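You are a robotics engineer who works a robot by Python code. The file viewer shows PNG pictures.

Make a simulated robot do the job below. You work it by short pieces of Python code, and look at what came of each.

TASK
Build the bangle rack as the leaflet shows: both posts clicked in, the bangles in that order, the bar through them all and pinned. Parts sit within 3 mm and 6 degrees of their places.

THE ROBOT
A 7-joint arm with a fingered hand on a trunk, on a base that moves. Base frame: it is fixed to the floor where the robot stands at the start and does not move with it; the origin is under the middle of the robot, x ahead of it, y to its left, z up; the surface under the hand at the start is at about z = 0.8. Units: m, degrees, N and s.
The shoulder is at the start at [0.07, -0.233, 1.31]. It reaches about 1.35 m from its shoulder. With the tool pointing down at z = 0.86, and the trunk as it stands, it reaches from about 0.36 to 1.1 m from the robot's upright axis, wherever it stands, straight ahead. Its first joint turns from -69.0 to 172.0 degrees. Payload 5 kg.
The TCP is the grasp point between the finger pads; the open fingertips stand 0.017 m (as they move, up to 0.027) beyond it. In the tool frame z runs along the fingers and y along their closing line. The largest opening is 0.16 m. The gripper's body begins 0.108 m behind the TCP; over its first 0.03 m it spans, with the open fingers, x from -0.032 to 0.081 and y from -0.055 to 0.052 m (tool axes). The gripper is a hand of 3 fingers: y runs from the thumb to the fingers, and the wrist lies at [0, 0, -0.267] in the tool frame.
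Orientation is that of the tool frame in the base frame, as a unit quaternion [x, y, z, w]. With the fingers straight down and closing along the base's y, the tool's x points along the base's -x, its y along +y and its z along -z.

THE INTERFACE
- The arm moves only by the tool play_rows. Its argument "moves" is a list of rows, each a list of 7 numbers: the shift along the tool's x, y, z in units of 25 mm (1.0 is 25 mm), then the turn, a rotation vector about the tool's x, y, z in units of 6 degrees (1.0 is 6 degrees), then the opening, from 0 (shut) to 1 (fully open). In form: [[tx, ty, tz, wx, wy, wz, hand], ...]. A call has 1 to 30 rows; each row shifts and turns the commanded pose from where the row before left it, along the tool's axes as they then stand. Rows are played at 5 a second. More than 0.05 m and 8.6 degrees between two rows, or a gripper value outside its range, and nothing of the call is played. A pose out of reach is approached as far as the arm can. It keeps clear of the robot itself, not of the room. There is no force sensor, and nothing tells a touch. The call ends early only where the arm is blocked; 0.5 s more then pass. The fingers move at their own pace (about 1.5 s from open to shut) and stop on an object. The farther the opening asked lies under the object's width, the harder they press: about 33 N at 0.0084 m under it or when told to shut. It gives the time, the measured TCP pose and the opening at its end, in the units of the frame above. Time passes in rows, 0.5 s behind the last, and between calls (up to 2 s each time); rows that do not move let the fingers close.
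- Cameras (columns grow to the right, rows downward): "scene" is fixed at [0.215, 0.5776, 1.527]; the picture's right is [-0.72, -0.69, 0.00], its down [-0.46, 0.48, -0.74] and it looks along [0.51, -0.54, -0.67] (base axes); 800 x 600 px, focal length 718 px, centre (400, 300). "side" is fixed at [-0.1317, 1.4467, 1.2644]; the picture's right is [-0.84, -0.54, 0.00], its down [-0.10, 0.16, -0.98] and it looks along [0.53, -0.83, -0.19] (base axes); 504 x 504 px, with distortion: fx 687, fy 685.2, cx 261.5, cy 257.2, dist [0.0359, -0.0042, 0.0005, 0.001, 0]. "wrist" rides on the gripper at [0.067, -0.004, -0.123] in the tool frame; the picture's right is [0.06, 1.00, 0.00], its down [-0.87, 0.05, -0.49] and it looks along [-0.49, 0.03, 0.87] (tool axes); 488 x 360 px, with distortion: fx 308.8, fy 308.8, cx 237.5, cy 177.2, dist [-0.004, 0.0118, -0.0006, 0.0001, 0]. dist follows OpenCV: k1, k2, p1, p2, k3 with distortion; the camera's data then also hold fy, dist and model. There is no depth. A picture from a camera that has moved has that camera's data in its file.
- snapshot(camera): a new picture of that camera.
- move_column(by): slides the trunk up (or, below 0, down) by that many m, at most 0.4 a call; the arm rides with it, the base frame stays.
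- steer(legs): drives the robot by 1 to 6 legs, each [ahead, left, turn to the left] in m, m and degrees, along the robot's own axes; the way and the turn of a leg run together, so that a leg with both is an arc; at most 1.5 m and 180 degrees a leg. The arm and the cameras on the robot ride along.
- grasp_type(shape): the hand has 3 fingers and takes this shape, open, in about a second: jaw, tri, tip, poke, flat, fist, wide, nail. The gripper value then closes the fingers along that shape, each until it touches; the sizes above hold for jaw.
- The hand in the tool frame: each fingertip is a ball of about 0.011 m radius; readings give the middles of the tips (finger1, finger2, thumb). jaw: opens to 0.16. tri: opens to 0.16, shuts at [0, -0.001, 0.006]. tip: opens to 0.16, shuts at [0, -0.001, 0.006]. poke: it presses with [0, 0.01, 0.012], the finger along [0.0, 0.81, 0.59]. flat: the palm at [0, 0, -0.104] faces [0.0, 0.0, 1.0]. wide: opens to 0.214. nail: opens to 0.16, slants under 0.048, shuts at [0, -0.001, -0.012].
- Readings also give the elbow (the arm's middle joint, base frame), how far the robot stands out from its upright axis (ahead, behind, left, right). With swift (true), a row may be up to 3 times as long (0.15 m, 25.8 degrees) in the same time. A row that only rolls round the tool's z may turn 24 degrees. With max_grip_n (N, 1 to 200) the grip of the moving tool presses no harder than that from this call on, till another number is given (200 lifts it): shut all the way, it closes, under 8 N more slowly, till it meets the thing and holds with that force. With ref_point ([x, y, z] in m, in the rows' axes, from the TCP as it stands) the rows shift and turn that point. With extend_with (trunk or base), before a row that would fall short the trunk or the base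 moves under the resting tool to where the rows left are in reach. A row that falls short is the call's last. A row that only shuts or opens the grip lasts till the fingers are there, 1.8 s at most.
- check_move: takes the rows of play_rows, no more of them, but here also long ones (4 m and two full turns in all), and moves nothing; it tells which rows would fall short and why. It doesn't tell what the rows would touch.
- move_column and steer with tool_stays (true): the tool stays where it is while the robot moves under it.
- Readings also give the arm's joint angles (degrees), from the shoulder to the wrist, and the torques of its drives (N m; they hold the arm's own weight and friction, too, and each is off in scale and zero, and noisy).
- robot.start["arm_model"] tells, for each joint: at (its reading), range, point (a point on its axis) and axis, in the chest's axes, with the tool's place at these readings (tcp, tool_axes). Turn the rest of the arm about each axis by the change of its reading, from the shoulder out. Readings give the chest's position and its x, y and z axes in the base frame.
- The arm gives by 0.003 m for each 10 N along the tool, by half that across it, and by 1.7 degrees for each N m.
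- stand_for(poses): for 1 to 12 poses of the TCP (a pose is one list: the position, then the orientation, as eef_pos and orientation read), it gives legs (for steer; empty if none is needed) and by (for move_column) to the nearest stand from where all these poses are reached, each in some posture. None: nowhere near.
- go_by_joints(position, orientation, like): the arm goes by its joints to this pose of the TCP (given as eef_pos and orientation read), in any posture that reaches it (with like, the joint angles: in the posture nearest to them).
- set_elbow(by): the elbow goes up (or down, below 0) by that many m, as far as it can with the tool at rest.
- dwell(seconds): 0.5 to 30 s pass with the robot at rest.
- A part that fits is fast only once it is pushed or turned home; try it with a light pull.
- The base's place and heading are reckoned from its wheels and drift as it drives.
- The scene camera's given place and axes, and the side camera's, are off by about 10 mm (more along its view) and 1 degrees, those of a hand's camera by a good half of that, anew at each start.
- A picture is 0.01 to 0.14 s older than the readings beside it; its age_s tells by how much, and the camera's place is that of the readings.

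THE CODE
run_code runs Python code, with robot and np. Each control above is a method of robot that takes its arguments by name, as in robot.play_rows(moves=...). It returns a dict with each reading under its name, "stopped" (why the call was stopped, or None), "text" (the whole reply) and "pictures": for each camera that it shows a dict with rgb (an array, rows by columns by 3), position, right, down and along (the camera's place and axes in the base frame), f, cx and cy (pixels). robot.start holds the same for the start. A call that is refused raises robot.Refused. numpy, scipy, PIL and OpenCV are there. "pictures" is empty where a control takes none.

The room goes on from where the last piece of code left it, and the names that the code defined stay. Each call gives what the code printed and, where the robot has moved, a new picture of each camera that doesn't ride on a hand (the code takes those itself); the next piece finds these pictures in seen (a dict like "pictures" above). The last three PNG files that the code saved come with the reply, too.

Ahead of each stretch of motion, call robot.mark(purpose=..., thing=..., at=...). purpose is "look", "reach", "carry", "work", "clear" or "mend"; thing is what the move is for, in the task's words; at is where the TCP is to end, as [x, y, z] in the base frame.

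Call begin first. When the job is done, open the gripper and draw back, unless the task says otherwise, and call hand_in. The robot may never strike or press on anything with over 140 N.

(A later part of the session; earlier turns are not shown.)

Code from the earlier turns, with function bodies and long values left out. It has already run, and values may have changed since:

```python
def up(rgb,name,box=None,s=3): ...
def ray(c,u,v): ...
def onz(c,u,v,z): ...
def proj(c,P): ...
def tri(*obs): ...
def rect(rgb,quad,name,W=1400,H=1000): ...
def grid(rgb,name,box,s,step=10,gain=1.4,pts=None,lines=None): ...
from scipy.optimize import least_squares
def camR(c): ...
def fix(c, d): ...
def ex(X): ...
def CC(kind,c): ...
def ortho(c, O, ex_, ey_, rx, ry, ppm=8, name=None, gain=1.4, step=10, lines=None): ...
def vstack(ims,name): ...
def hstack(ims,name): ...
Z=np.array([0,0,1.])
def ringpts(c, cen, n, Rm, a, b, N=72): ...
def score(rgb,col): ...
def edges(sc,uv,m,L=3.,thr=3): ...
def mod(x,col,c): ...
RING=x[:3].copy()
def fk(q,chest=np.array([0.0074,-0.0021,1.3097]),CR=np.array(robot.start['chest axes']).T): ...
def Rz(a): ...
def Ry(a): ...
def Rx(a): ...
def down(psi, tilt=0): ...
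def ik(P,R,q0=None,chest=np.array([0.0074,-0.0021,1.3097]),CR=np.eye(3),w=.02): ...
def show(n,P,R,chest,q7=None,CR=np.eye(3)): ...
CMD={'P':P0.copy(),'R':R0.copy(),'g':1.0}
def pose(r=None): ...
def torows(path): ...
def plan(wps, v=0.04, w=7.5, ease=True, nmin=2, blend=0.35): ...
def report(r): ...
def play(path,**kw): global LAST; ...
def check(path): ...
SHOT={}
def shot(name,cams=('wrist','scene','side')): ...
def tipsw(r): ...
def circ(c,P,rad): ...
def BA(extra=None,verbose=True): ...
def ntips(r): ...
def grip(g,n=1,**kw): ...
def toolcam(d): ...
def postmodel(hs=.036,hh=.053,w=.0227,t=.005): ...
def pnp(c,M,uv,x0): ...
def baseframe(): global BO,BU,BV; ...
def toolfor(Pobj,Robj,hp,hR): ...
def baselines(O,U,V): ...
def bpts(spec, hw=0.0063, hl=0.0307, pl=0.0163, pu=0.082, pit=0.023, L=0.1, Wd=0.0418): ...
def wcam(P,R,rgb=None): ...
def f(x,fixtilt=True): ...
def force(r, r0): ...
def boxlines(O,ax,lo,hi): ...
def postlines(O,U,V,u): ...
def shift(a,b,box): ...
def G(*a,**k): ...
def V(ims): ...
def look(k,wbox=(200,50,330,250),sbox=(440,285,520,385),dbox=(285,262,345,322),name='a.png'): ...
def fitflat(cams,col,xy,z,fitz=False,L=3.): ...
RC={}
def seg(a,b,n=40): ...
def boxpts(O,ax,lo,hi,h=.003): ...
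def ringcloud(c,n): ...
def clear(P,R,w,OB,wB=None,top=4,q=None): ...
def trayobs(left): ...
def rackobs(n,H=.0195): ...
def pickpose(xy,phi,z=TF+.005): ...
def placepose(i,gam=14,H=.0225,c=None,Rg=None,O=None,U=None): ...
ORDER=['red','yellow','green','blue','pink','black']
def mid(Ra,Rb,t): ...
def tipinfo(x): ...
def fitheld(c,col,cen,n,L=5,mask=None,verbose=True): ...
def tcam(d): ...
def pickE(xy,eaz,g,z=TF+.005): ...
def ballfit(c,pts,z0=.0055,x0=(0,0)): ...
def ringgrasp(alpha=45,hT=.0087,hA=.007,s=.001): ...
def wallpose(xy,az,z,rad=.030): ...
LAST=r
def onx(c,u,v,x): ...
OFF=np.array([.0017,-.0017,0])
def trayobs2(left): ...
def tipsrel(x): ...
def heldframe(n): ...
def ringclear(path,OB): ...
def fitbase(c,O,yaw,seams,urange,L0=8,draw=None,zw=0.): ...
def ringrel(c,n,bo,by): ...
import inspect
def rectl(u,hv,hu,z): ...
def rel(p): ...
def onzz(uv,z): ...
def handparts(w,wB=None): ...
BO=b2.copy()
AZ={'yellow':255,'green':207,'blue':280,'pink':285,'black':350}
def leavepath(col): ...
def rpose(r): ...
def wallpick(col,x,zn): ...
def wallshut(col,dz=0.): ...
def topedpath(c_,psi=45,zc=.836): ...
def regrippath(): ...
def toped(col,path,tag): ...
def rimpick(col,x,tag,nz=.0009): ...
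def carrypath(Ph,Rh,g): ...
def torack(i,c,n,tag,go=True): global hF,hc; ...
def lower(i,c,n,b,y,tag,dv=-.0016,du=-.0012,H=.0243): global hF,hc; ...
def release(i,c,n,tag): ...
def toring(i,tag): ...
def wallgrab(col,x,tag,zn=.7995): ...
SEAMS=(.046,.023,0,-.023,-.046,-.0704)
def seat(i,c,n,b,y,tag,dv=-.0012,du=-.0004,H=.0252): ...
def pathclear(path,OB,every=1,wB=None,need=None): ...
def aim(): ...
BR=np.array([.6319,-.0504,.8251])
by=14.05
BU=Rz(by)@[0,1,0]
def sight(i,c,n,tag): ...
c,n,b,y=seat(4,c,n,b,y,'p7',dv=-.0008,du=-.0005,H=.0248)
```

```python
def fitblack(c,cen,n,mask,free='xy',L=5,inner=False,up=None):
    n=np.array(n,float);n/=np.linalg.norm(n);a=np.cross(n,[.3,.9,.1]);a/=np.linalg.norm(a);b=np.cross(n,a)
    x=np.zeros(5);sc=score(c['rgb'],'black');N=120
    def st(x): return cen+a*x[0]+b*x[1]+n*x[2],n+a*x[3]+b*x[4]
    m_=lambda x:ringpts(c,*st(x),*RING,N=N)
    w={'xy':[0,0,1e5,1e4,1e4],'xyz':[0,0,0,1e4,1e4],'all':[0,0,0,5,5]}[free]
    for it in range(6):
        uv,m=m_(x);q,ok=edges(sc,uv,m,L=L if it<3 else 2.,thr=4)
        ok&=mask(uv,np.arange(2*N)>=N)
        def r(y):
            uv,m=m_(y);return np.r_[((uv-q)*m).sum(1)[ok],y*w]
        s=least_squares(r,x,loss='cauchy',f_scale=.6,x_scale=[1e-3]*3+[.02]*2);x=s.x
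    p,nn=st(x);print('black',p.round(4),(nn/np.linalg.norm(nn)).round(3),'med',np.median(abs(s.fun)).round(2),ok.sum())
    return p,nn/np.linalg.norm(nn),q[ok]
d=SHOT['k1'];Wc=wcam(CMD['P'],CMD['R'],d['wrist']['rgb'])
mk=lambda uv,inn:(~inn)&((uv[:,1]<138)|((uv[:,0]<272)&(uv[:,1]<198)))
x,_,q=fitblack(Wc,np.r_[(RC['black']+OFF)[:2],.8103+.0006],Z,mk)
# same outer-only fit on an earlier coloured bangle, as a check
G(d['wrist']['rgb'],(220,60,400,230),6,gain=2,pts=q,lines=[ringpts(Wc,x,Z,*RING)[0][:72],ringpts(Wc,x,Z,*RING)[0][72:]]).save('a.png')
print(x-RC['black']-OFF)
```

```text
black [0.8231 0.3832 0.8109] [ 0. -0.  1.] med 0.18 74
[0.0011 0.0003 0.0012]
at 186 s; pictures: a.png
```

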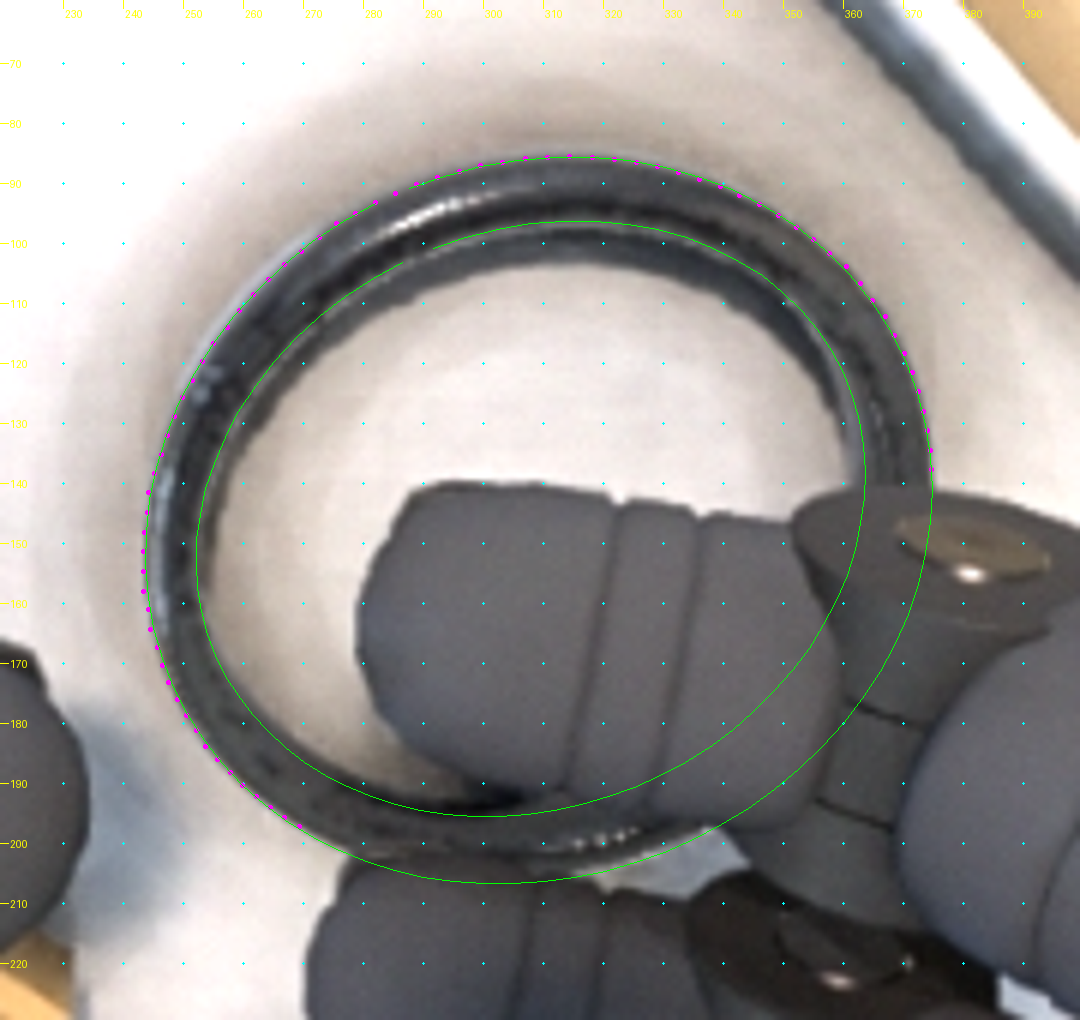

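```python
r=wallpick('black',x,.8003)
d=shot('k2a',('wrist',))
mk2=lambda uv,inn:(~inn)&((uv[:,1]<138)|((uv[:,0]<268)&(uv[:,1]<240)))
c_,n_,q=fitblack(tcam(d),np.array([0,.0303,-.008]),[0,0,-1],mk2)
assert abs(c_[0])<.003 and abs(c_[1]-.0303)<.003 and r['eef_pos'][2]<.8042
r=wallshut('black',max(0,min(.0012,.003-(r['eef_pos'][2]-.8003))))
d=shot('k2b');mk3=lambda uv,inn:(~inn)&((uv[:,1]<138)|((uv[:,0]<268)&(uv[:,1]<165)))
c_,n_,q=fitblack(tcam(d),np.array([-.0005,.0298,-.0073]),[0,.04,-1],mk3)
hstack([G(d['wrist']['rgb'],(0,0,488,360),2,step=0,gain=2,pts=ringpts(tcam(d),c_,n_,*RING)[0][:72]),G(d['side']['rgb'],(90,270,210,360),8,step=0)],'a.png')
c_=np.array([-.0005,.0298,-.0073]);path=topedpath(c_,zc=.836);check(path);hc,hF=c_,heldframe(np.array([0,.05,-.9987]))
OB=trayobs2([]);pathclear(path,OB);ringclear(path[:-3],OB)
```

```text
t 187.5 stopped None pos [0.7986 0.3666 0.8014] err mm [-1.6  3.3  1.1] rot err [ 0.1  -0.05 -0.13] w 0.0171
  q [96.8, -1.5, -118.7, 86.1, -61.5, 8.3, 137.1] tq [55.71, 5.01, 19.08, -3.73, -0.56, 0.05, -0.04] tips [[0.0147, 0.019, -0.0119], [-0.0142, 0.0201, -0.0124], [0.0009, -0.0212, -0.0132]] elbow [0.6954, -0.0011, 1.358] chest [0.0761, 0.1832, 1.3116]
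black [-0.0002  0.0299 -0.008 ] [ 0.  0. -1.] med 0.27 59
t 188.4 stopped None pos [0.7989 0.3677 0.8026] err mm [-1.3  4.4  3.5] rot err [ 0.16 -0.2  -0.03] w 0.0091
  q [96.7, -1.5, -118.7, 86.0, -61.4, 8.2, 137.0] tq [52.69, 3.87, 15.41, -3.71, -1.33, 0.71, -0.23] tips [[0.0152, 0.0129, -0.0118], [-0.015, 0.0142, -0.0116], [-0.0011, -0.0168, -0.0138]] elbow [0.6954, -0.0011, 1.358] chest [0.076, 0.1831, 1.3115]
t 189.6 stopped None pos [0.7976 0.3686 0.8305] err mm [-2.6  5.3  1.4] rot err [ 0.21 -0.1  -0.03] w 0.009
  q [98.4, -0.9, -117.1, 87.3, -63.0, 9.2, 137.5] tq [57.93, 3.08, 19.34, -7.33, -0.57, 0.07, -0.13] tips [[0.0152, 0.0129, -0.0118], [-0.015, 0.0142, -0.0116], [-0.0001, -0.0164, -0.014]] elbow [0.6968, -0.0084, 1.3761] chest [0.0763, 0.1831, 1.3114]
black [-0.0003  0.0297 -0.0073] [ 0.     0.04  -0.999] med 0.22 39
15 every row is in reach
fingertips at the last pose, as now bent (base frame): [[0.839, 0.283, 0.828], [0.86, 0.304, 0.829], [0.871, 0.272, 0.831]]
[(4.0, 'hold', '2tip', 14), (8.5, 'bar', 'Tdip', 14), (30.2, 'pin', 'Tdip', 14), (44.7, 'rim', '1dip', 0), (149.1, 'leaf', 'cam', 14)]
ring clearance (np.float64(22.9), 11)
at 190 s; pictures: scene, side, a.png
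```

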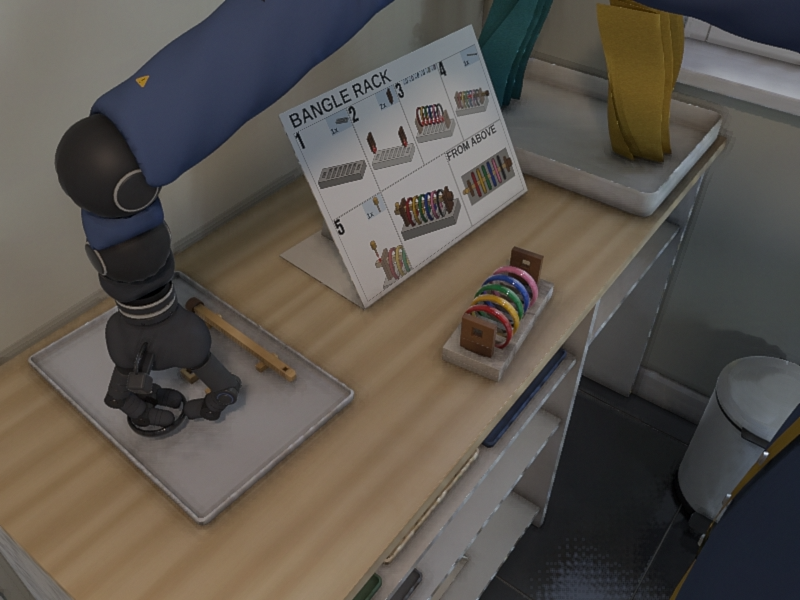

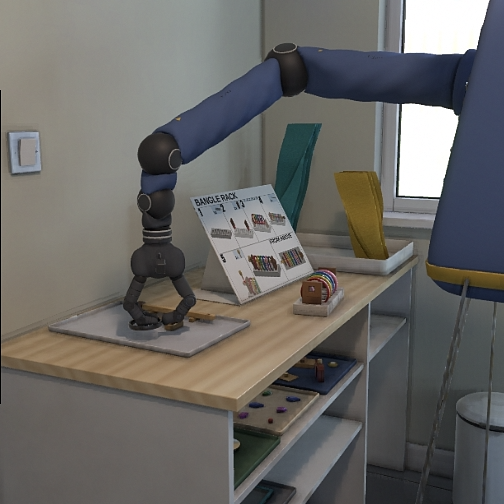

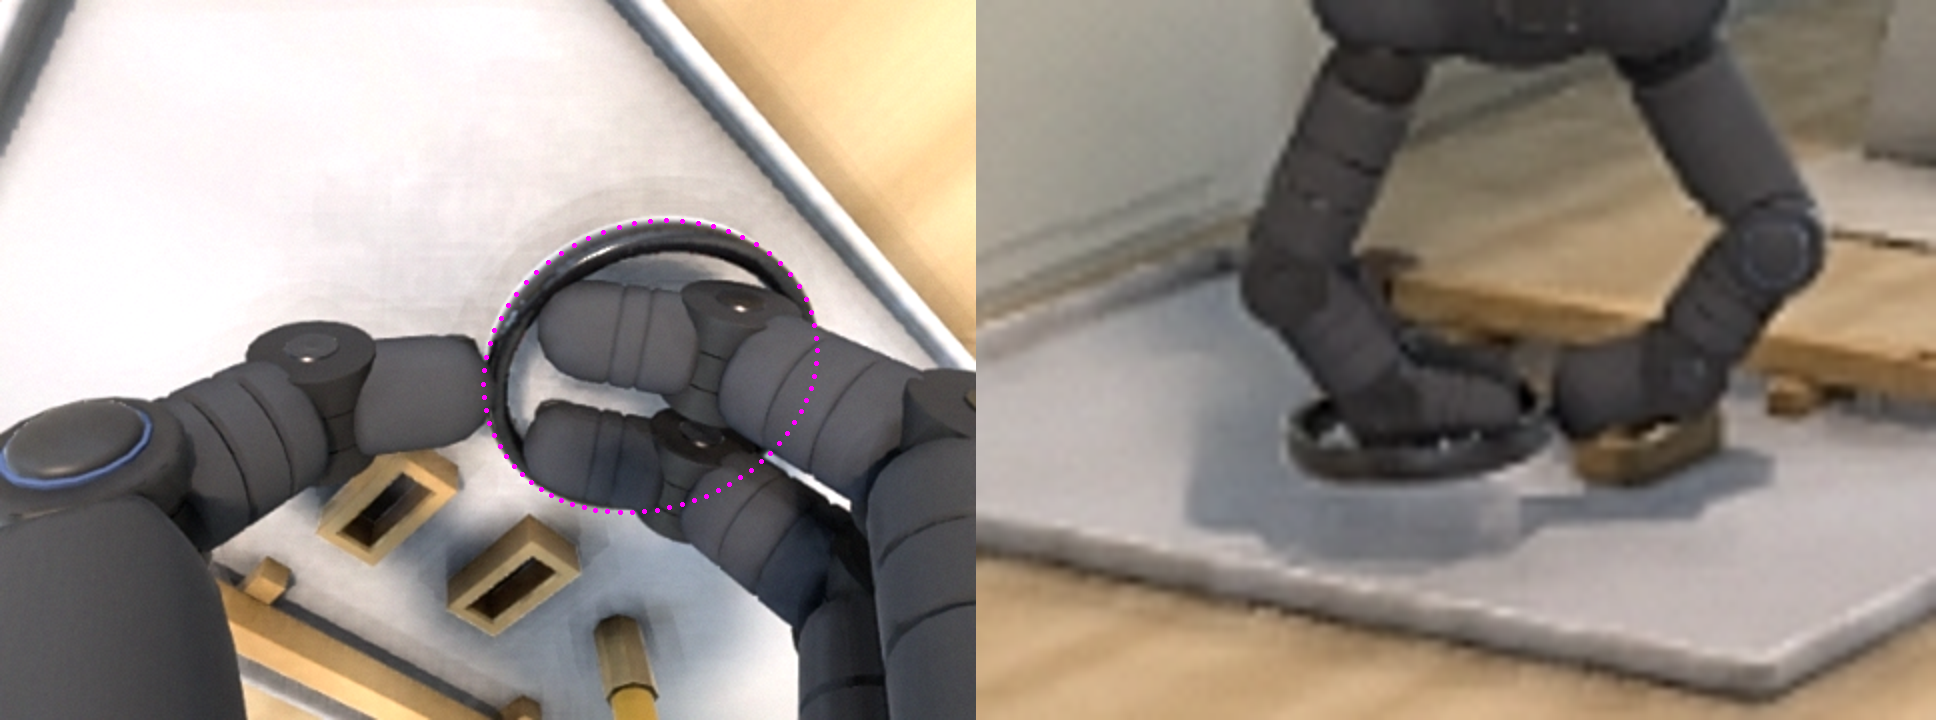

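```python
x=toped('black',path,'k4')
d=SHOT['k4'];Wc=wcam(CMD['P'],CMD['R'],d['wrist']['rgb'])
G(d['wrist']['rgb'],(160,30,350,180),7,gain=2.5,lines=[ringpts(Wc,x,Z,*RING)[0][:72],ringpts(Wc,x,Z,*RING)[0][72:]]).save('b.png')
```

```text
t 192.9 stopped None pos [0.8614 0.2836 0.8158] err mm [-0.6  4.7  0.8] rot err [ 0.15 -0.06 -0.18] w 0.0082
  q [102.7, 2.3, -127.8, 85.8, -53.4, 14.8, 39.4] tq [59.95, 7.24, 17.27, -7.7, -0.34, 0.12, -0.02] tips [[0.0152, 0.0129, -0.0118], [-0.015, 0.0142, -0.0116], [-0.0001, -0.0164, -0.014]] elbow [0.6937, -0.0414, 1.4128] chest [0.0765, 0.1821, 1.3096]
t 194.0 stopped None pos [0.8615 0.2833 0.816 ] err mm [-0.5  4.4  1. ] rot err [ 0.19 -0.17 -0.33] w 0.0171
  q [102.7, 2.3, -127.8, 85.8, -53.4, 14.8, 39.5] tq [60.11, 4.72, 17.34, -7.16, -0.28, 0.29, -0.17] tips [[0.0152, 0.0186, -0.0126], [-0.0155, 0.0202, -0.012], [-0.0001, -0.0196, -0.0141]] elbow [0.6937, -0.0414, 1.4128] chest [0.0764, 0.182, 1.3096]
t 196.6 stopped None pos [0.8398 0.3055 0.8538] err mm [-2.6  4.9  0.1] rot err [ 0.11 -0.27 -0.06] w 0.0798
  q [96.6, 23.4, -124.2, 112.1, -19.7, -29.9, 33.7] tq [55.2, 1.55, 22.6, -0.09, 1.95, -0.2, -0.22] tips [[0.0153, 0.0505, 0.0064], [-0.0147, 0.0502, 0.0057], [-0.0004, -0.0522, 0.0058]] elbow [0.6666, -0.2443, 1.351] chest [0.0751, 0.1809, 1.3097]
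ring on holders [0.843  0.3004 0.8206] 0.25
at 197 s; pictures: scene, side, a.png, b.png
```

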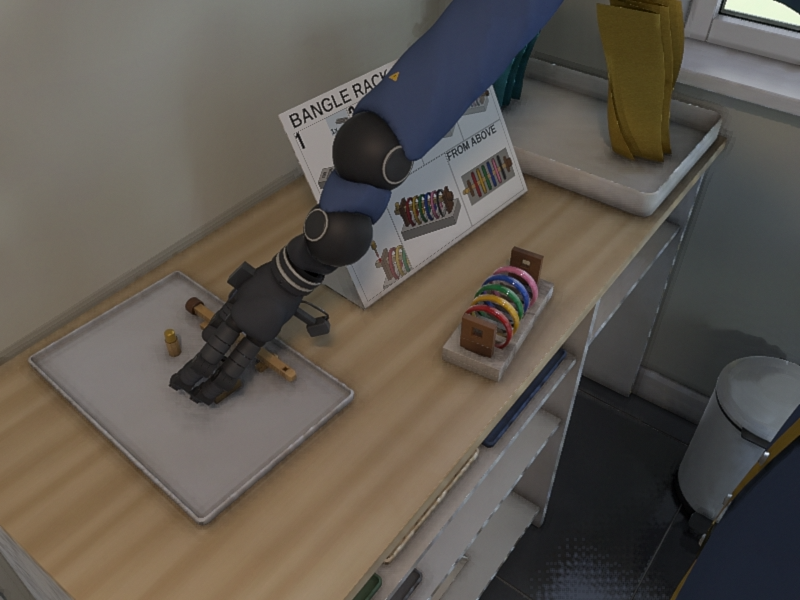

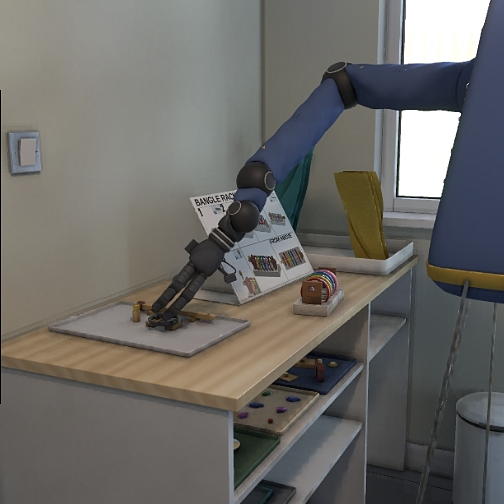

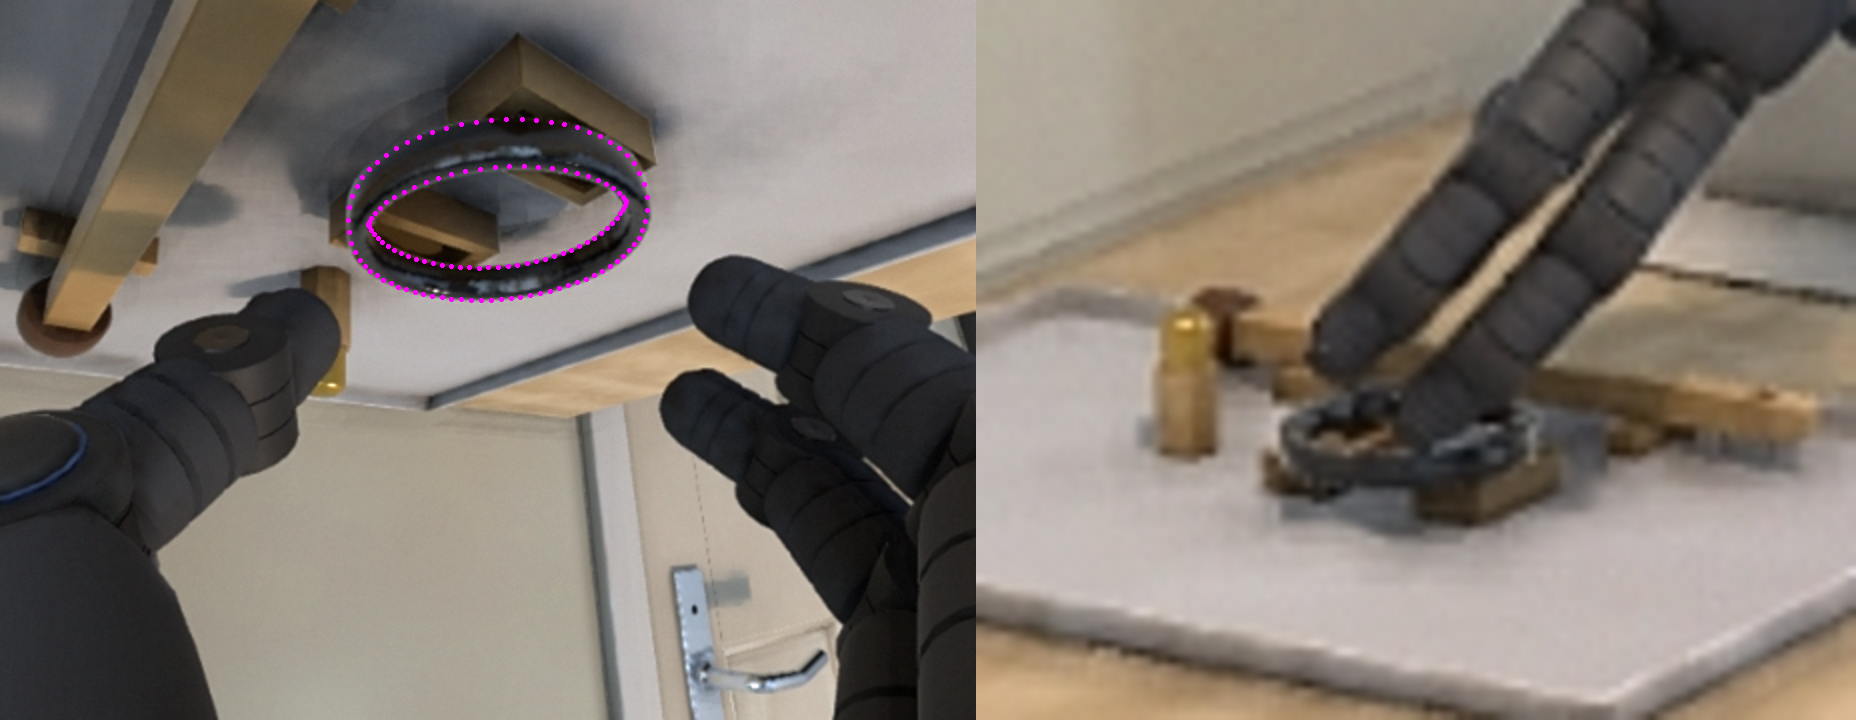

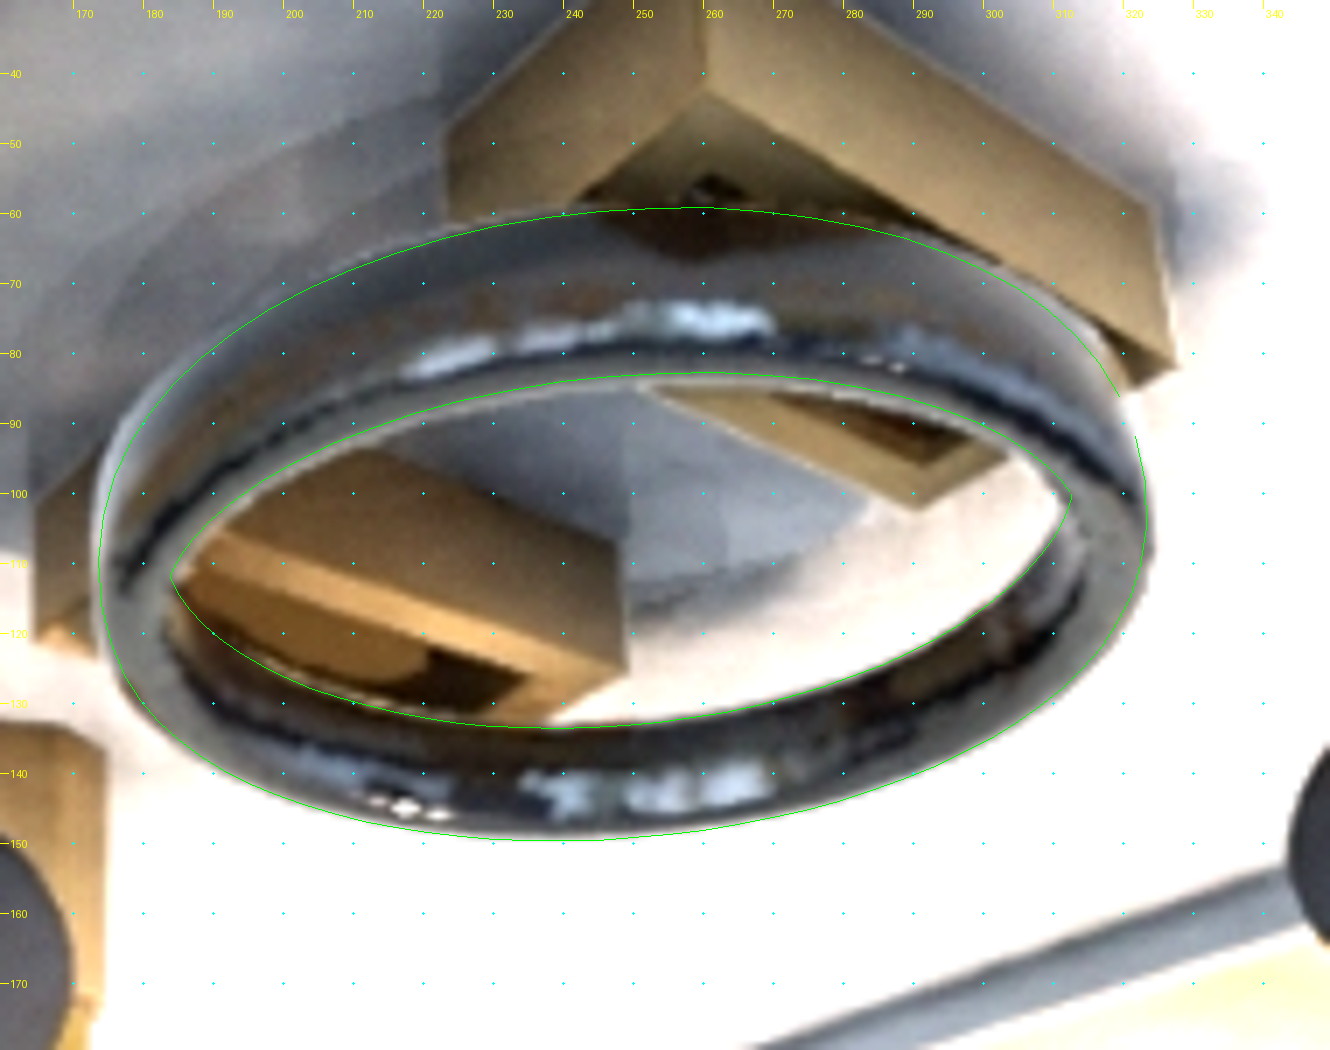

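```python
c,n=rimpick('black',x,'k5')
d=SHOT['k5b'];G(d['wrist']['rgb'],(160,90,360,210),7,gain=2.5,lines=[ringpts(tcam(d),c,n,*RING)[0][:72],ringpts(tcam(d),c,n,*RING)[0][72:]]).save('b.png')
def aim(): return BR+[.0025,-.004,0]
torack(5,c,n,'k6',False)
for H in(.07,.06,.046,.035,.025):
    Pl,Rl=placepose(5,15.5,H,c,heldframe(n),BO,BU);print(H,clear(Pl,Rl,.069,rackobs(5,.022),wB=.056))
```

```text
t 197.9 stopped None pos [0.843  0.3042 0.8328] err mm [-1.1  3.5  1.4] rot err [ 0.23 -0.28  0.01] w 0.0782
  q [95.3, 23.0, -125.2, 110.8, -17.8, -30.1, 32.2] tq [55.1, 1.95, 20.27, 0.62, 1.61, -0.41, 0.11] tips [[0.0152, 0.0486, 0.0059], [-0.0151, 0.0498, 0.007], [-0.0007, -0.0509, 0.0048]] elbow [0.6688, -0.2436, 1.334] chest [0.0757, 0.1807, 1.3071]
ring cen [8.5 0.2 5. ] n [-0.6846  0.1029 -0.7216] rel to plan (d,e,n) mm [0.9 1.6 2.9] tilt [ 0.1 -0.5] med 0.36 227
off [1.2 1.3 2. ]
t 199.0 stopped None pos [0.8395 0.3056 0.8347] err mm [-2.9  5.1  1.3] rot err [ 0.23 -0.28  0.01] w 0.0687
  q [95.4, 23.0, -125.1, 111.2, -18.0, -30.2, 32.4] tq [54.67, 2.55, 20.55, 0.53, 1.66, -0.31, 0.09] tips [[0.0152, 0.0455, 0.0041], [-0.0152, 0.0403, 0.0035], [-0.0006, -0.0435, 0.0038]] elbow [0.6685, -0.2403, 1.3369] chest [0.0756, 0.1807, 1.3072]
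t 200.1 stopped None pos [0.8396 0.3042 0.8569] err mm [-2.8  3.7  1.5] rot err [ 0.23 -0.28  0.01] w 0.0683
  q [97.1, 23.4, -124.5, 112.2, -19.6, -29.7, 34.0] tq [54.37, 2.93, 20.99, -1.21, 1.85, -0.24, -0.19] tips [[0.0159, 0.0448, 0.0027], [-0.0152, 0.0403, 0.0035], [0.0004, -0.0446, 0.003]] elbow [0.6626, -0.2429, 1.3541] chest [0.0765, 0.1805, 1.3087]
ring cen [9.2 0.4 4.8] n [-0.6942  0.1125 -0.7109] rel to plan (d,e,n) mm [1.2 2.2 2.5] tilt [ 0.6 -1.4] med 0.37 226
[(8.6, 'r4', 'Tnail', 20), (9.7, 'postN', '2tip', 19), (19.9, 'base', 'Tnail', 20), (28.6, 'r3', 'Tnail', 20), (30.1, 'hold', 'Tnail', 0), (35.2, 'r2', 'Tnail', 15)]
ring clearance (np.float64(12.1), 18)
21 every row is in reach
fingertips at the last pose, as now bent (base frame): [[0.688, -0.097, 0.883], [0.689, -0.118, 0.861], [0.603, -0.119, 0.858]]
0.07 [(6.5, 'postN', '2tip'), (18.1, 'r4', 'Ttip'), (33.9, 'r3', 'Tnail'), (42.0, 'base', 'Tnail')]
0.06 [(5.8, 'postN', '2tip'), (14.3, 'r4', 'Ttip'), (31.5, 'r3', 'Tnail'), (32.0, 'base', 'Tnail')]
0.046 [(5.8, 'postN', '2tip'), (11.3, 'r4', 'Ttip'), (18.1, 'base', 'Tnail'), (29.9, 'r3', 'Tnail')]
0.035 [(5.8, 'postN', '2tip'), (7.5, 'base', 'Tnail'), (10.6, 'r4', 'Ttip'), (30.0, 'r3', 'Tnail')]
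0.025 [(-0.2, 'base', 'Ttip'), (5.8, 'postN', '2tip'), (11.5, 'r4', 'Ttip'), (31.1, 'r3', 'Tnail')]
at 200 s; pictures: scene, side, a.png, b.png
```

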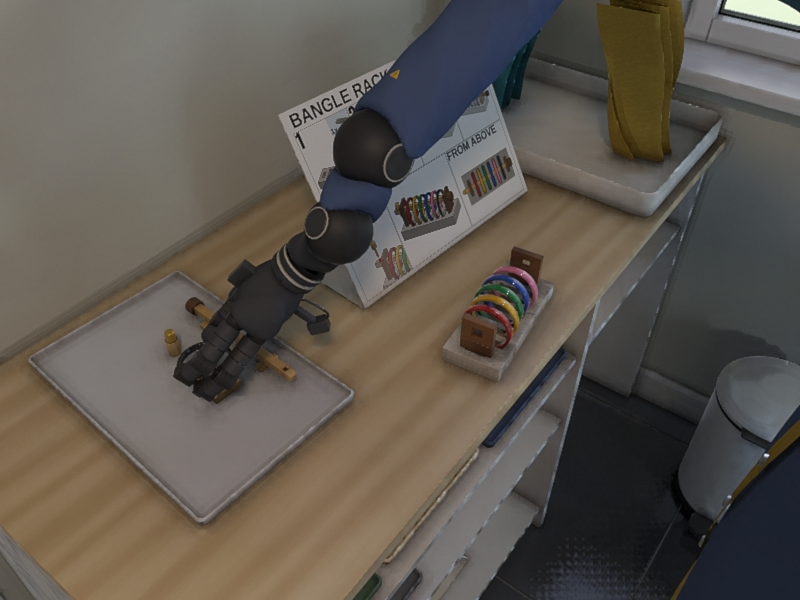

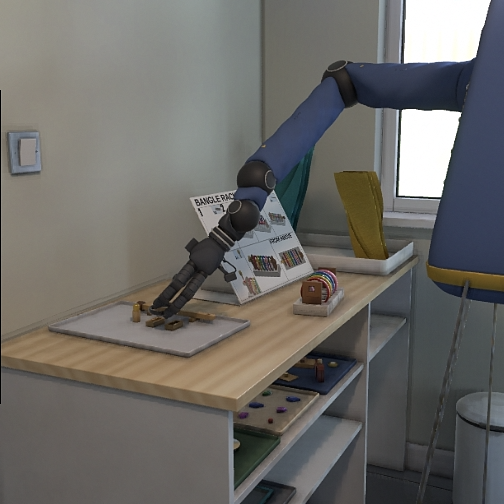

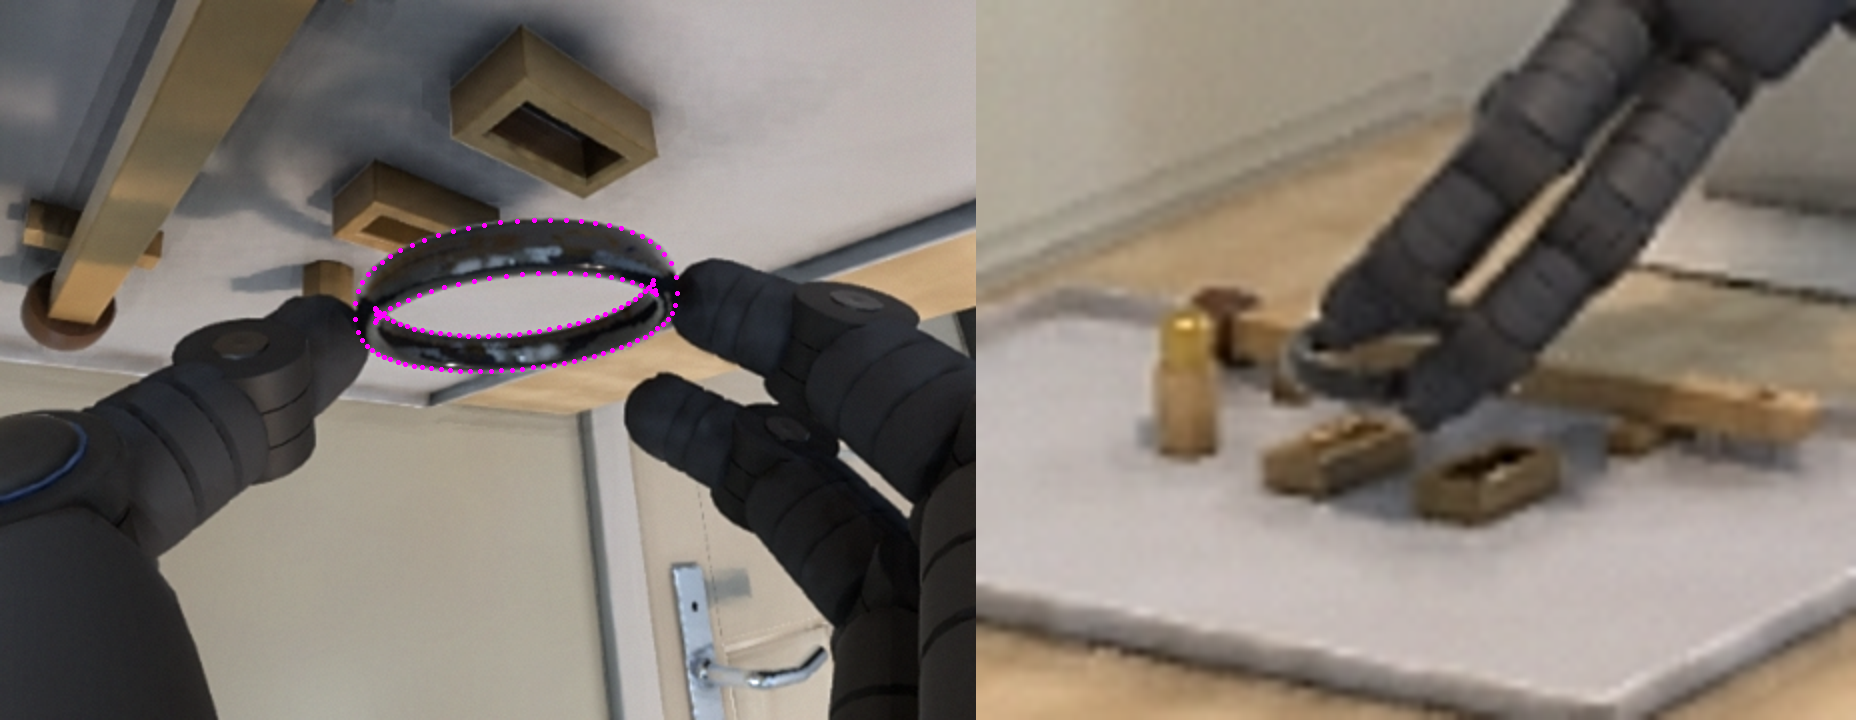

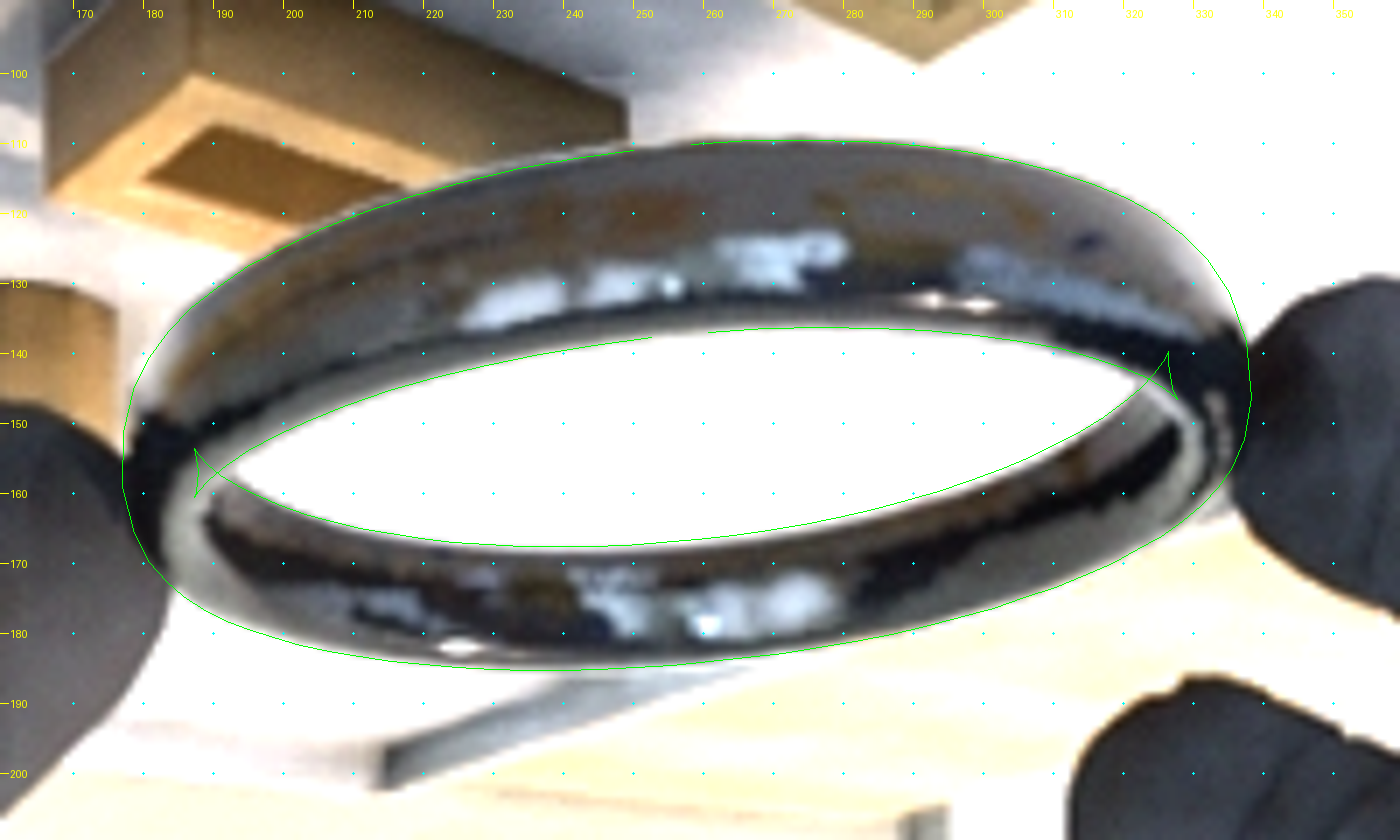

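```python
def aim(): return BR+[.003,-.004,0]
c0,n0=c,n
c,n,b,y=torack(5,c,n,'k6')
print('with the earlier in-hand fit:',end=' ');ringrel(c0,n0,b,y)
d=SHOT['k6'];G(d['wrist']['rgb'],(160,90,360,260),6,gain=2.5,lines=[ringpts(tcam(d),c,n,*RING)[0][:72],ringpts(tcam(d),c,n,*RING)[0][72:]]).save('b.png')
```

```text
[(8.3, 'r4', 'Tnail', 20), (10.1, 'postN', '2tip', 19), (19.9, 'base', 'Tnail', 20), (28.6, 'r3', 'Tnail', 20), (30.1, 'hold', 'Tnail', 0), (35.3, 'r2', 'Tnail', 15)]
ring clearance (np.float64(12.2), 18)
t 204.7 stopped None pos [ 0.6485 -0.1164  0.868 ] err mm [-1.7  3.5  0.3] rot err [ 0.37 -0.1  -0.14] w 0.0683
  q [95.6, 76.0, -121.6, 117.3, -34.5, 25.8, 121.9] tq [31.24, -3.36, 18.59, 1.8, 1.51, 1.51, 0.0] tips [[0.0159, 0.0448, 0.0027], [-0.0152, 0.0403, 0.0035], [0.0004, -0.0446, 0.003]] elbow [0.307, -0.584, 1.3085] chest [0.0726, 0.1779, 1.3127]
ring cen [8.7 0.8 5.9] n [-0.6881  0.1052 -0.7179] rel to plan (d,e,n) mm [1.5 1.  2.1] tilt [ 0.2 -0.8] med 0.35 224
base [ 0.6326 -0.0537  0.8248] yaw 15.22 med 0.12 5 21
vision ring centre (v,u,z) mm [  1.5 -58.4  45.3] yaw -1.7 lean 0.5
reading ring centre (v,u,z) mm [  1.7 -57.9  45.2] yaw -0.5 lean 0.5
slot u -57.49999999999999
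with the earlier in-hand fit: ring centre (v,u,z) mm [  1.1 -58.3  46.3] yaw -0.0 lean -0.0
at 205 s; pictures: scene, side, a.png, b.png
```

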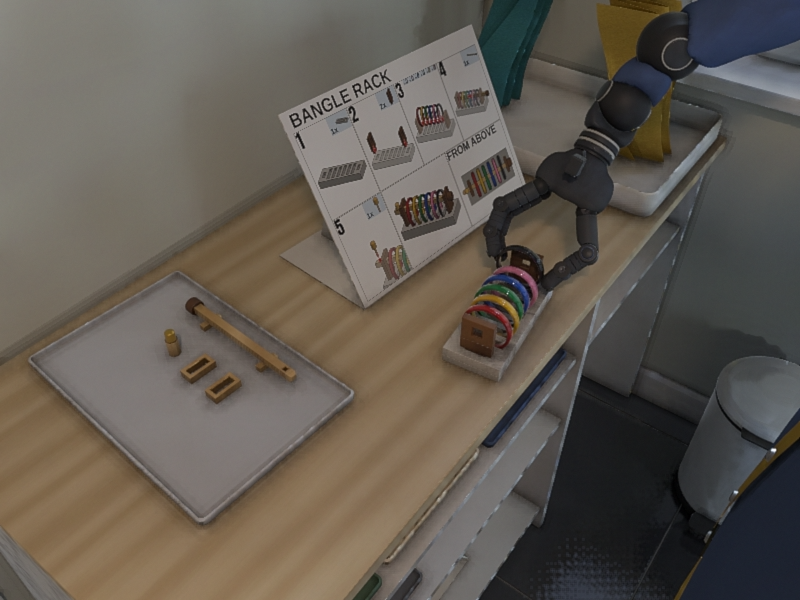

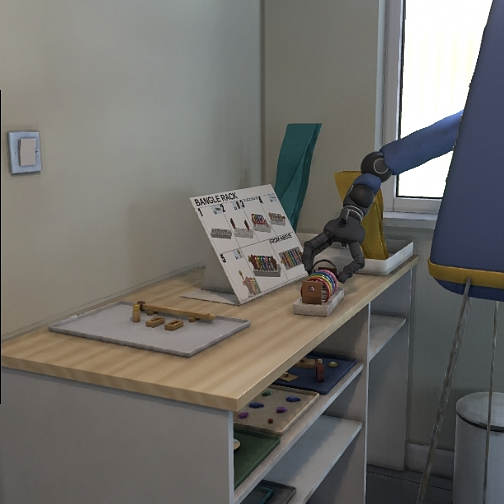

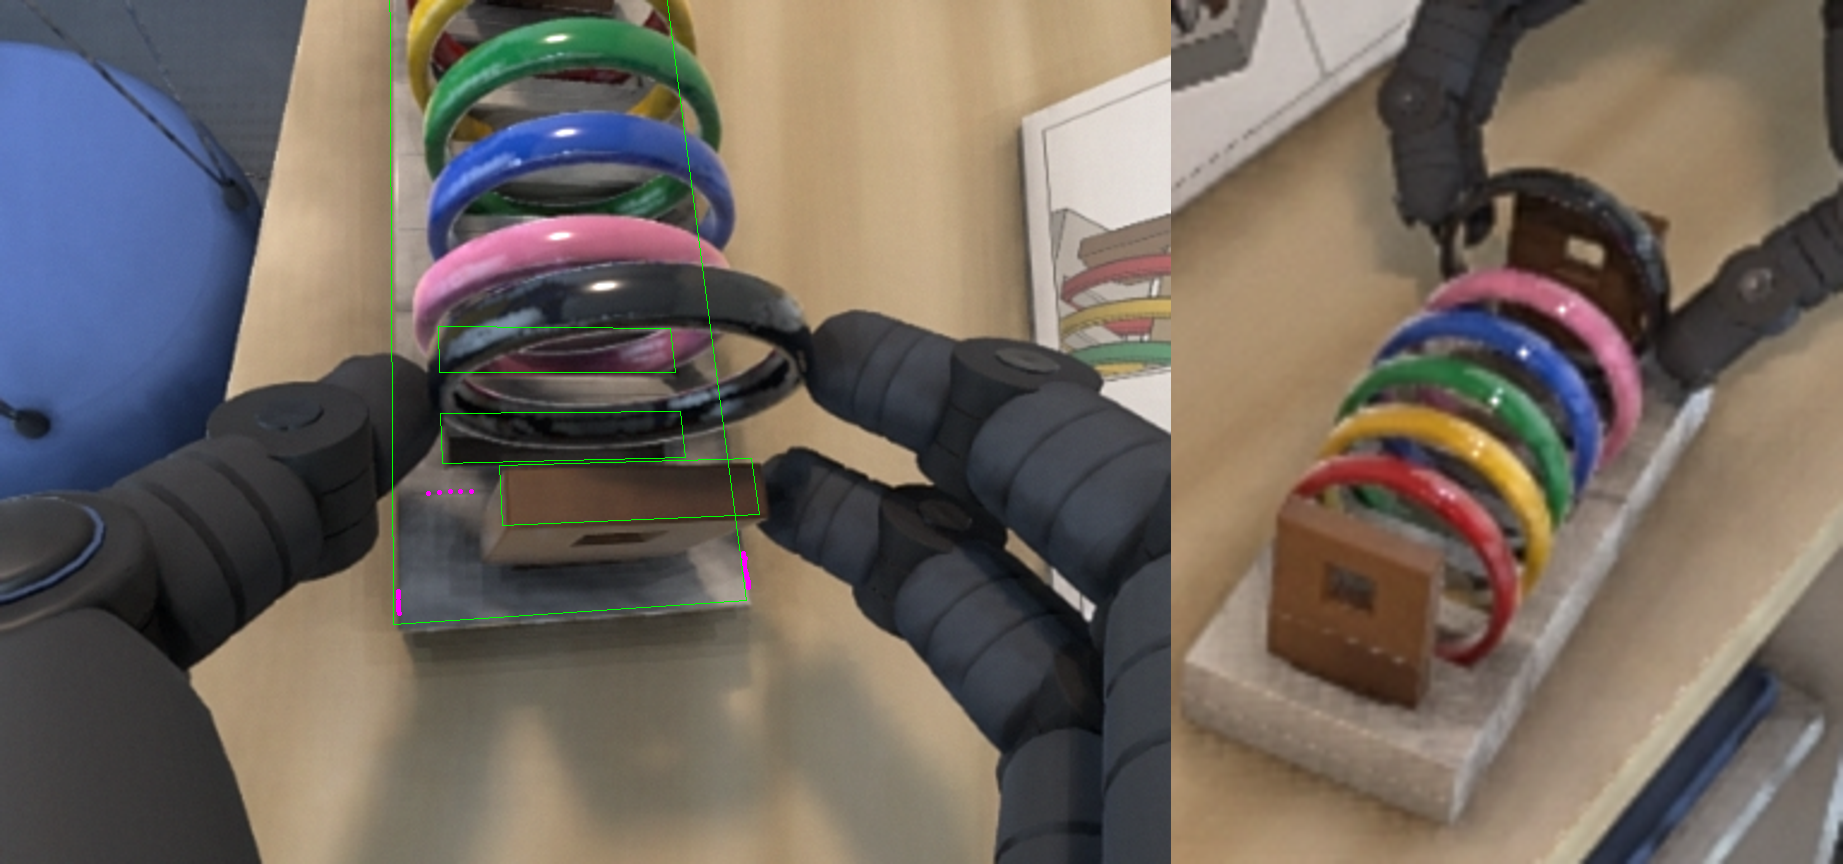

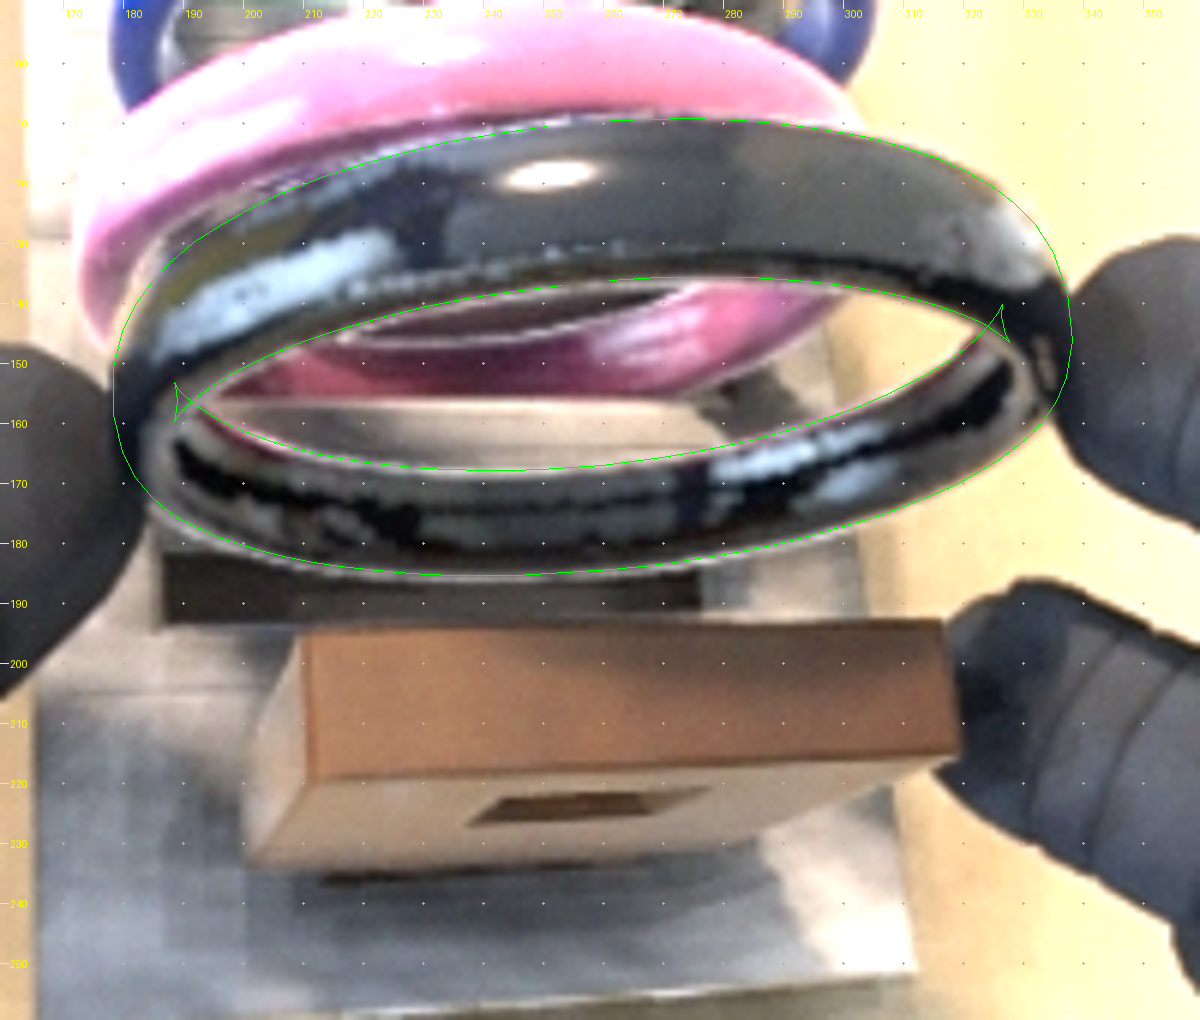

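```python
c,n,b,y=seat(5,(c0+c)/2,(n0+n)/np.linalg.norm(n0+n),b,y,'k7',dv=0.,du=-.0007,H=.0242)
```

```text
move mm [ -1.4  -0.1 -21.6]
t 206.2 stopped None pos [ 0.6464 -0.1165  0.845 ] err mm [-2.5  3.8 -1.1] rot err [ 0.07 -0.3  -0.28] w 0.0683
  q [93.4, 75.2, -121.9, 116.3, -32.9, 25.1, 120.5] tq [30.86, -1.37, 19.06, 1.78, 1.24, 1.07, -0.07] tips [[0.0159, 0.0448, 0.0027], [-0.0152, 0.0403, 0.0035], [0.0004, -0.0446, 0.003]] elbow [0.3118, -0.5844, 1.3008] chest [0.0726, 0.1782, 1.3127]
ring cen [8.4 0.8 5.9] n [-0.6653  0.1064 -0.7389] rel to plan (d,e,n) mm [1.4 0.9 2.3] tilt [0.5 0.9] med 0.28 210
base [ 0.6344 -0.0542  0.8262] yaw 14.05 med 0.0 0 0
vision ring centre (v,u,z) mm [ -0.4 -57.7  22.1] yaw -0.4 lean 2.0
reading ring centre (v,u,z) mm [ -0.4 -57.7  22.1] yaw -0.4 lean 2.0
slot u -57.49999999999999
t 207.3 stopped None pos [ 0.6467 -0.1164  0.8446] err mm [-2.2  3.9 -1.5] rot err [ 0.08 -0.23 -0.43] w 0.0813
  q [93.3, 75.2, -121.9, 116.2, -32.9, 25.1, 120.6] tq [32.16, 0.08, 20.7, 1.92, 1.11, 1.16, -0.05] tips [[0.0154, 0.0511, 0.0068], [-0.015, 0.0505, 0.0066], [0.0002, -0.0523, 0.0051]] elbow [0.3148, -0.5806, 1.3002] chest [0.0728, 0.1781, 1.3126]
ring cen [ 8.1 -0.1  4.5] n [-0.6873  0.1107 -0.7178] rel to plan (d,e,n) mm [0.4 1.7 3.5] tilt [ 0.5 -0.8] med 0.29 197
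base [ 0.634  -0.0543  0.8266] yaw 14.05 med 0.0 2 1
vision ring centre (v,u,z) mm [ -1.1 -58.8  22.3] yaw 0.1 lean 0.3
reading ring centre (v,u,z) mm [ -1.3 -58.8  22.3] yaw 0.1 lean 0.3
slot u -57.49999999999999
at 207 s; pictures: scene, side, a.png
```

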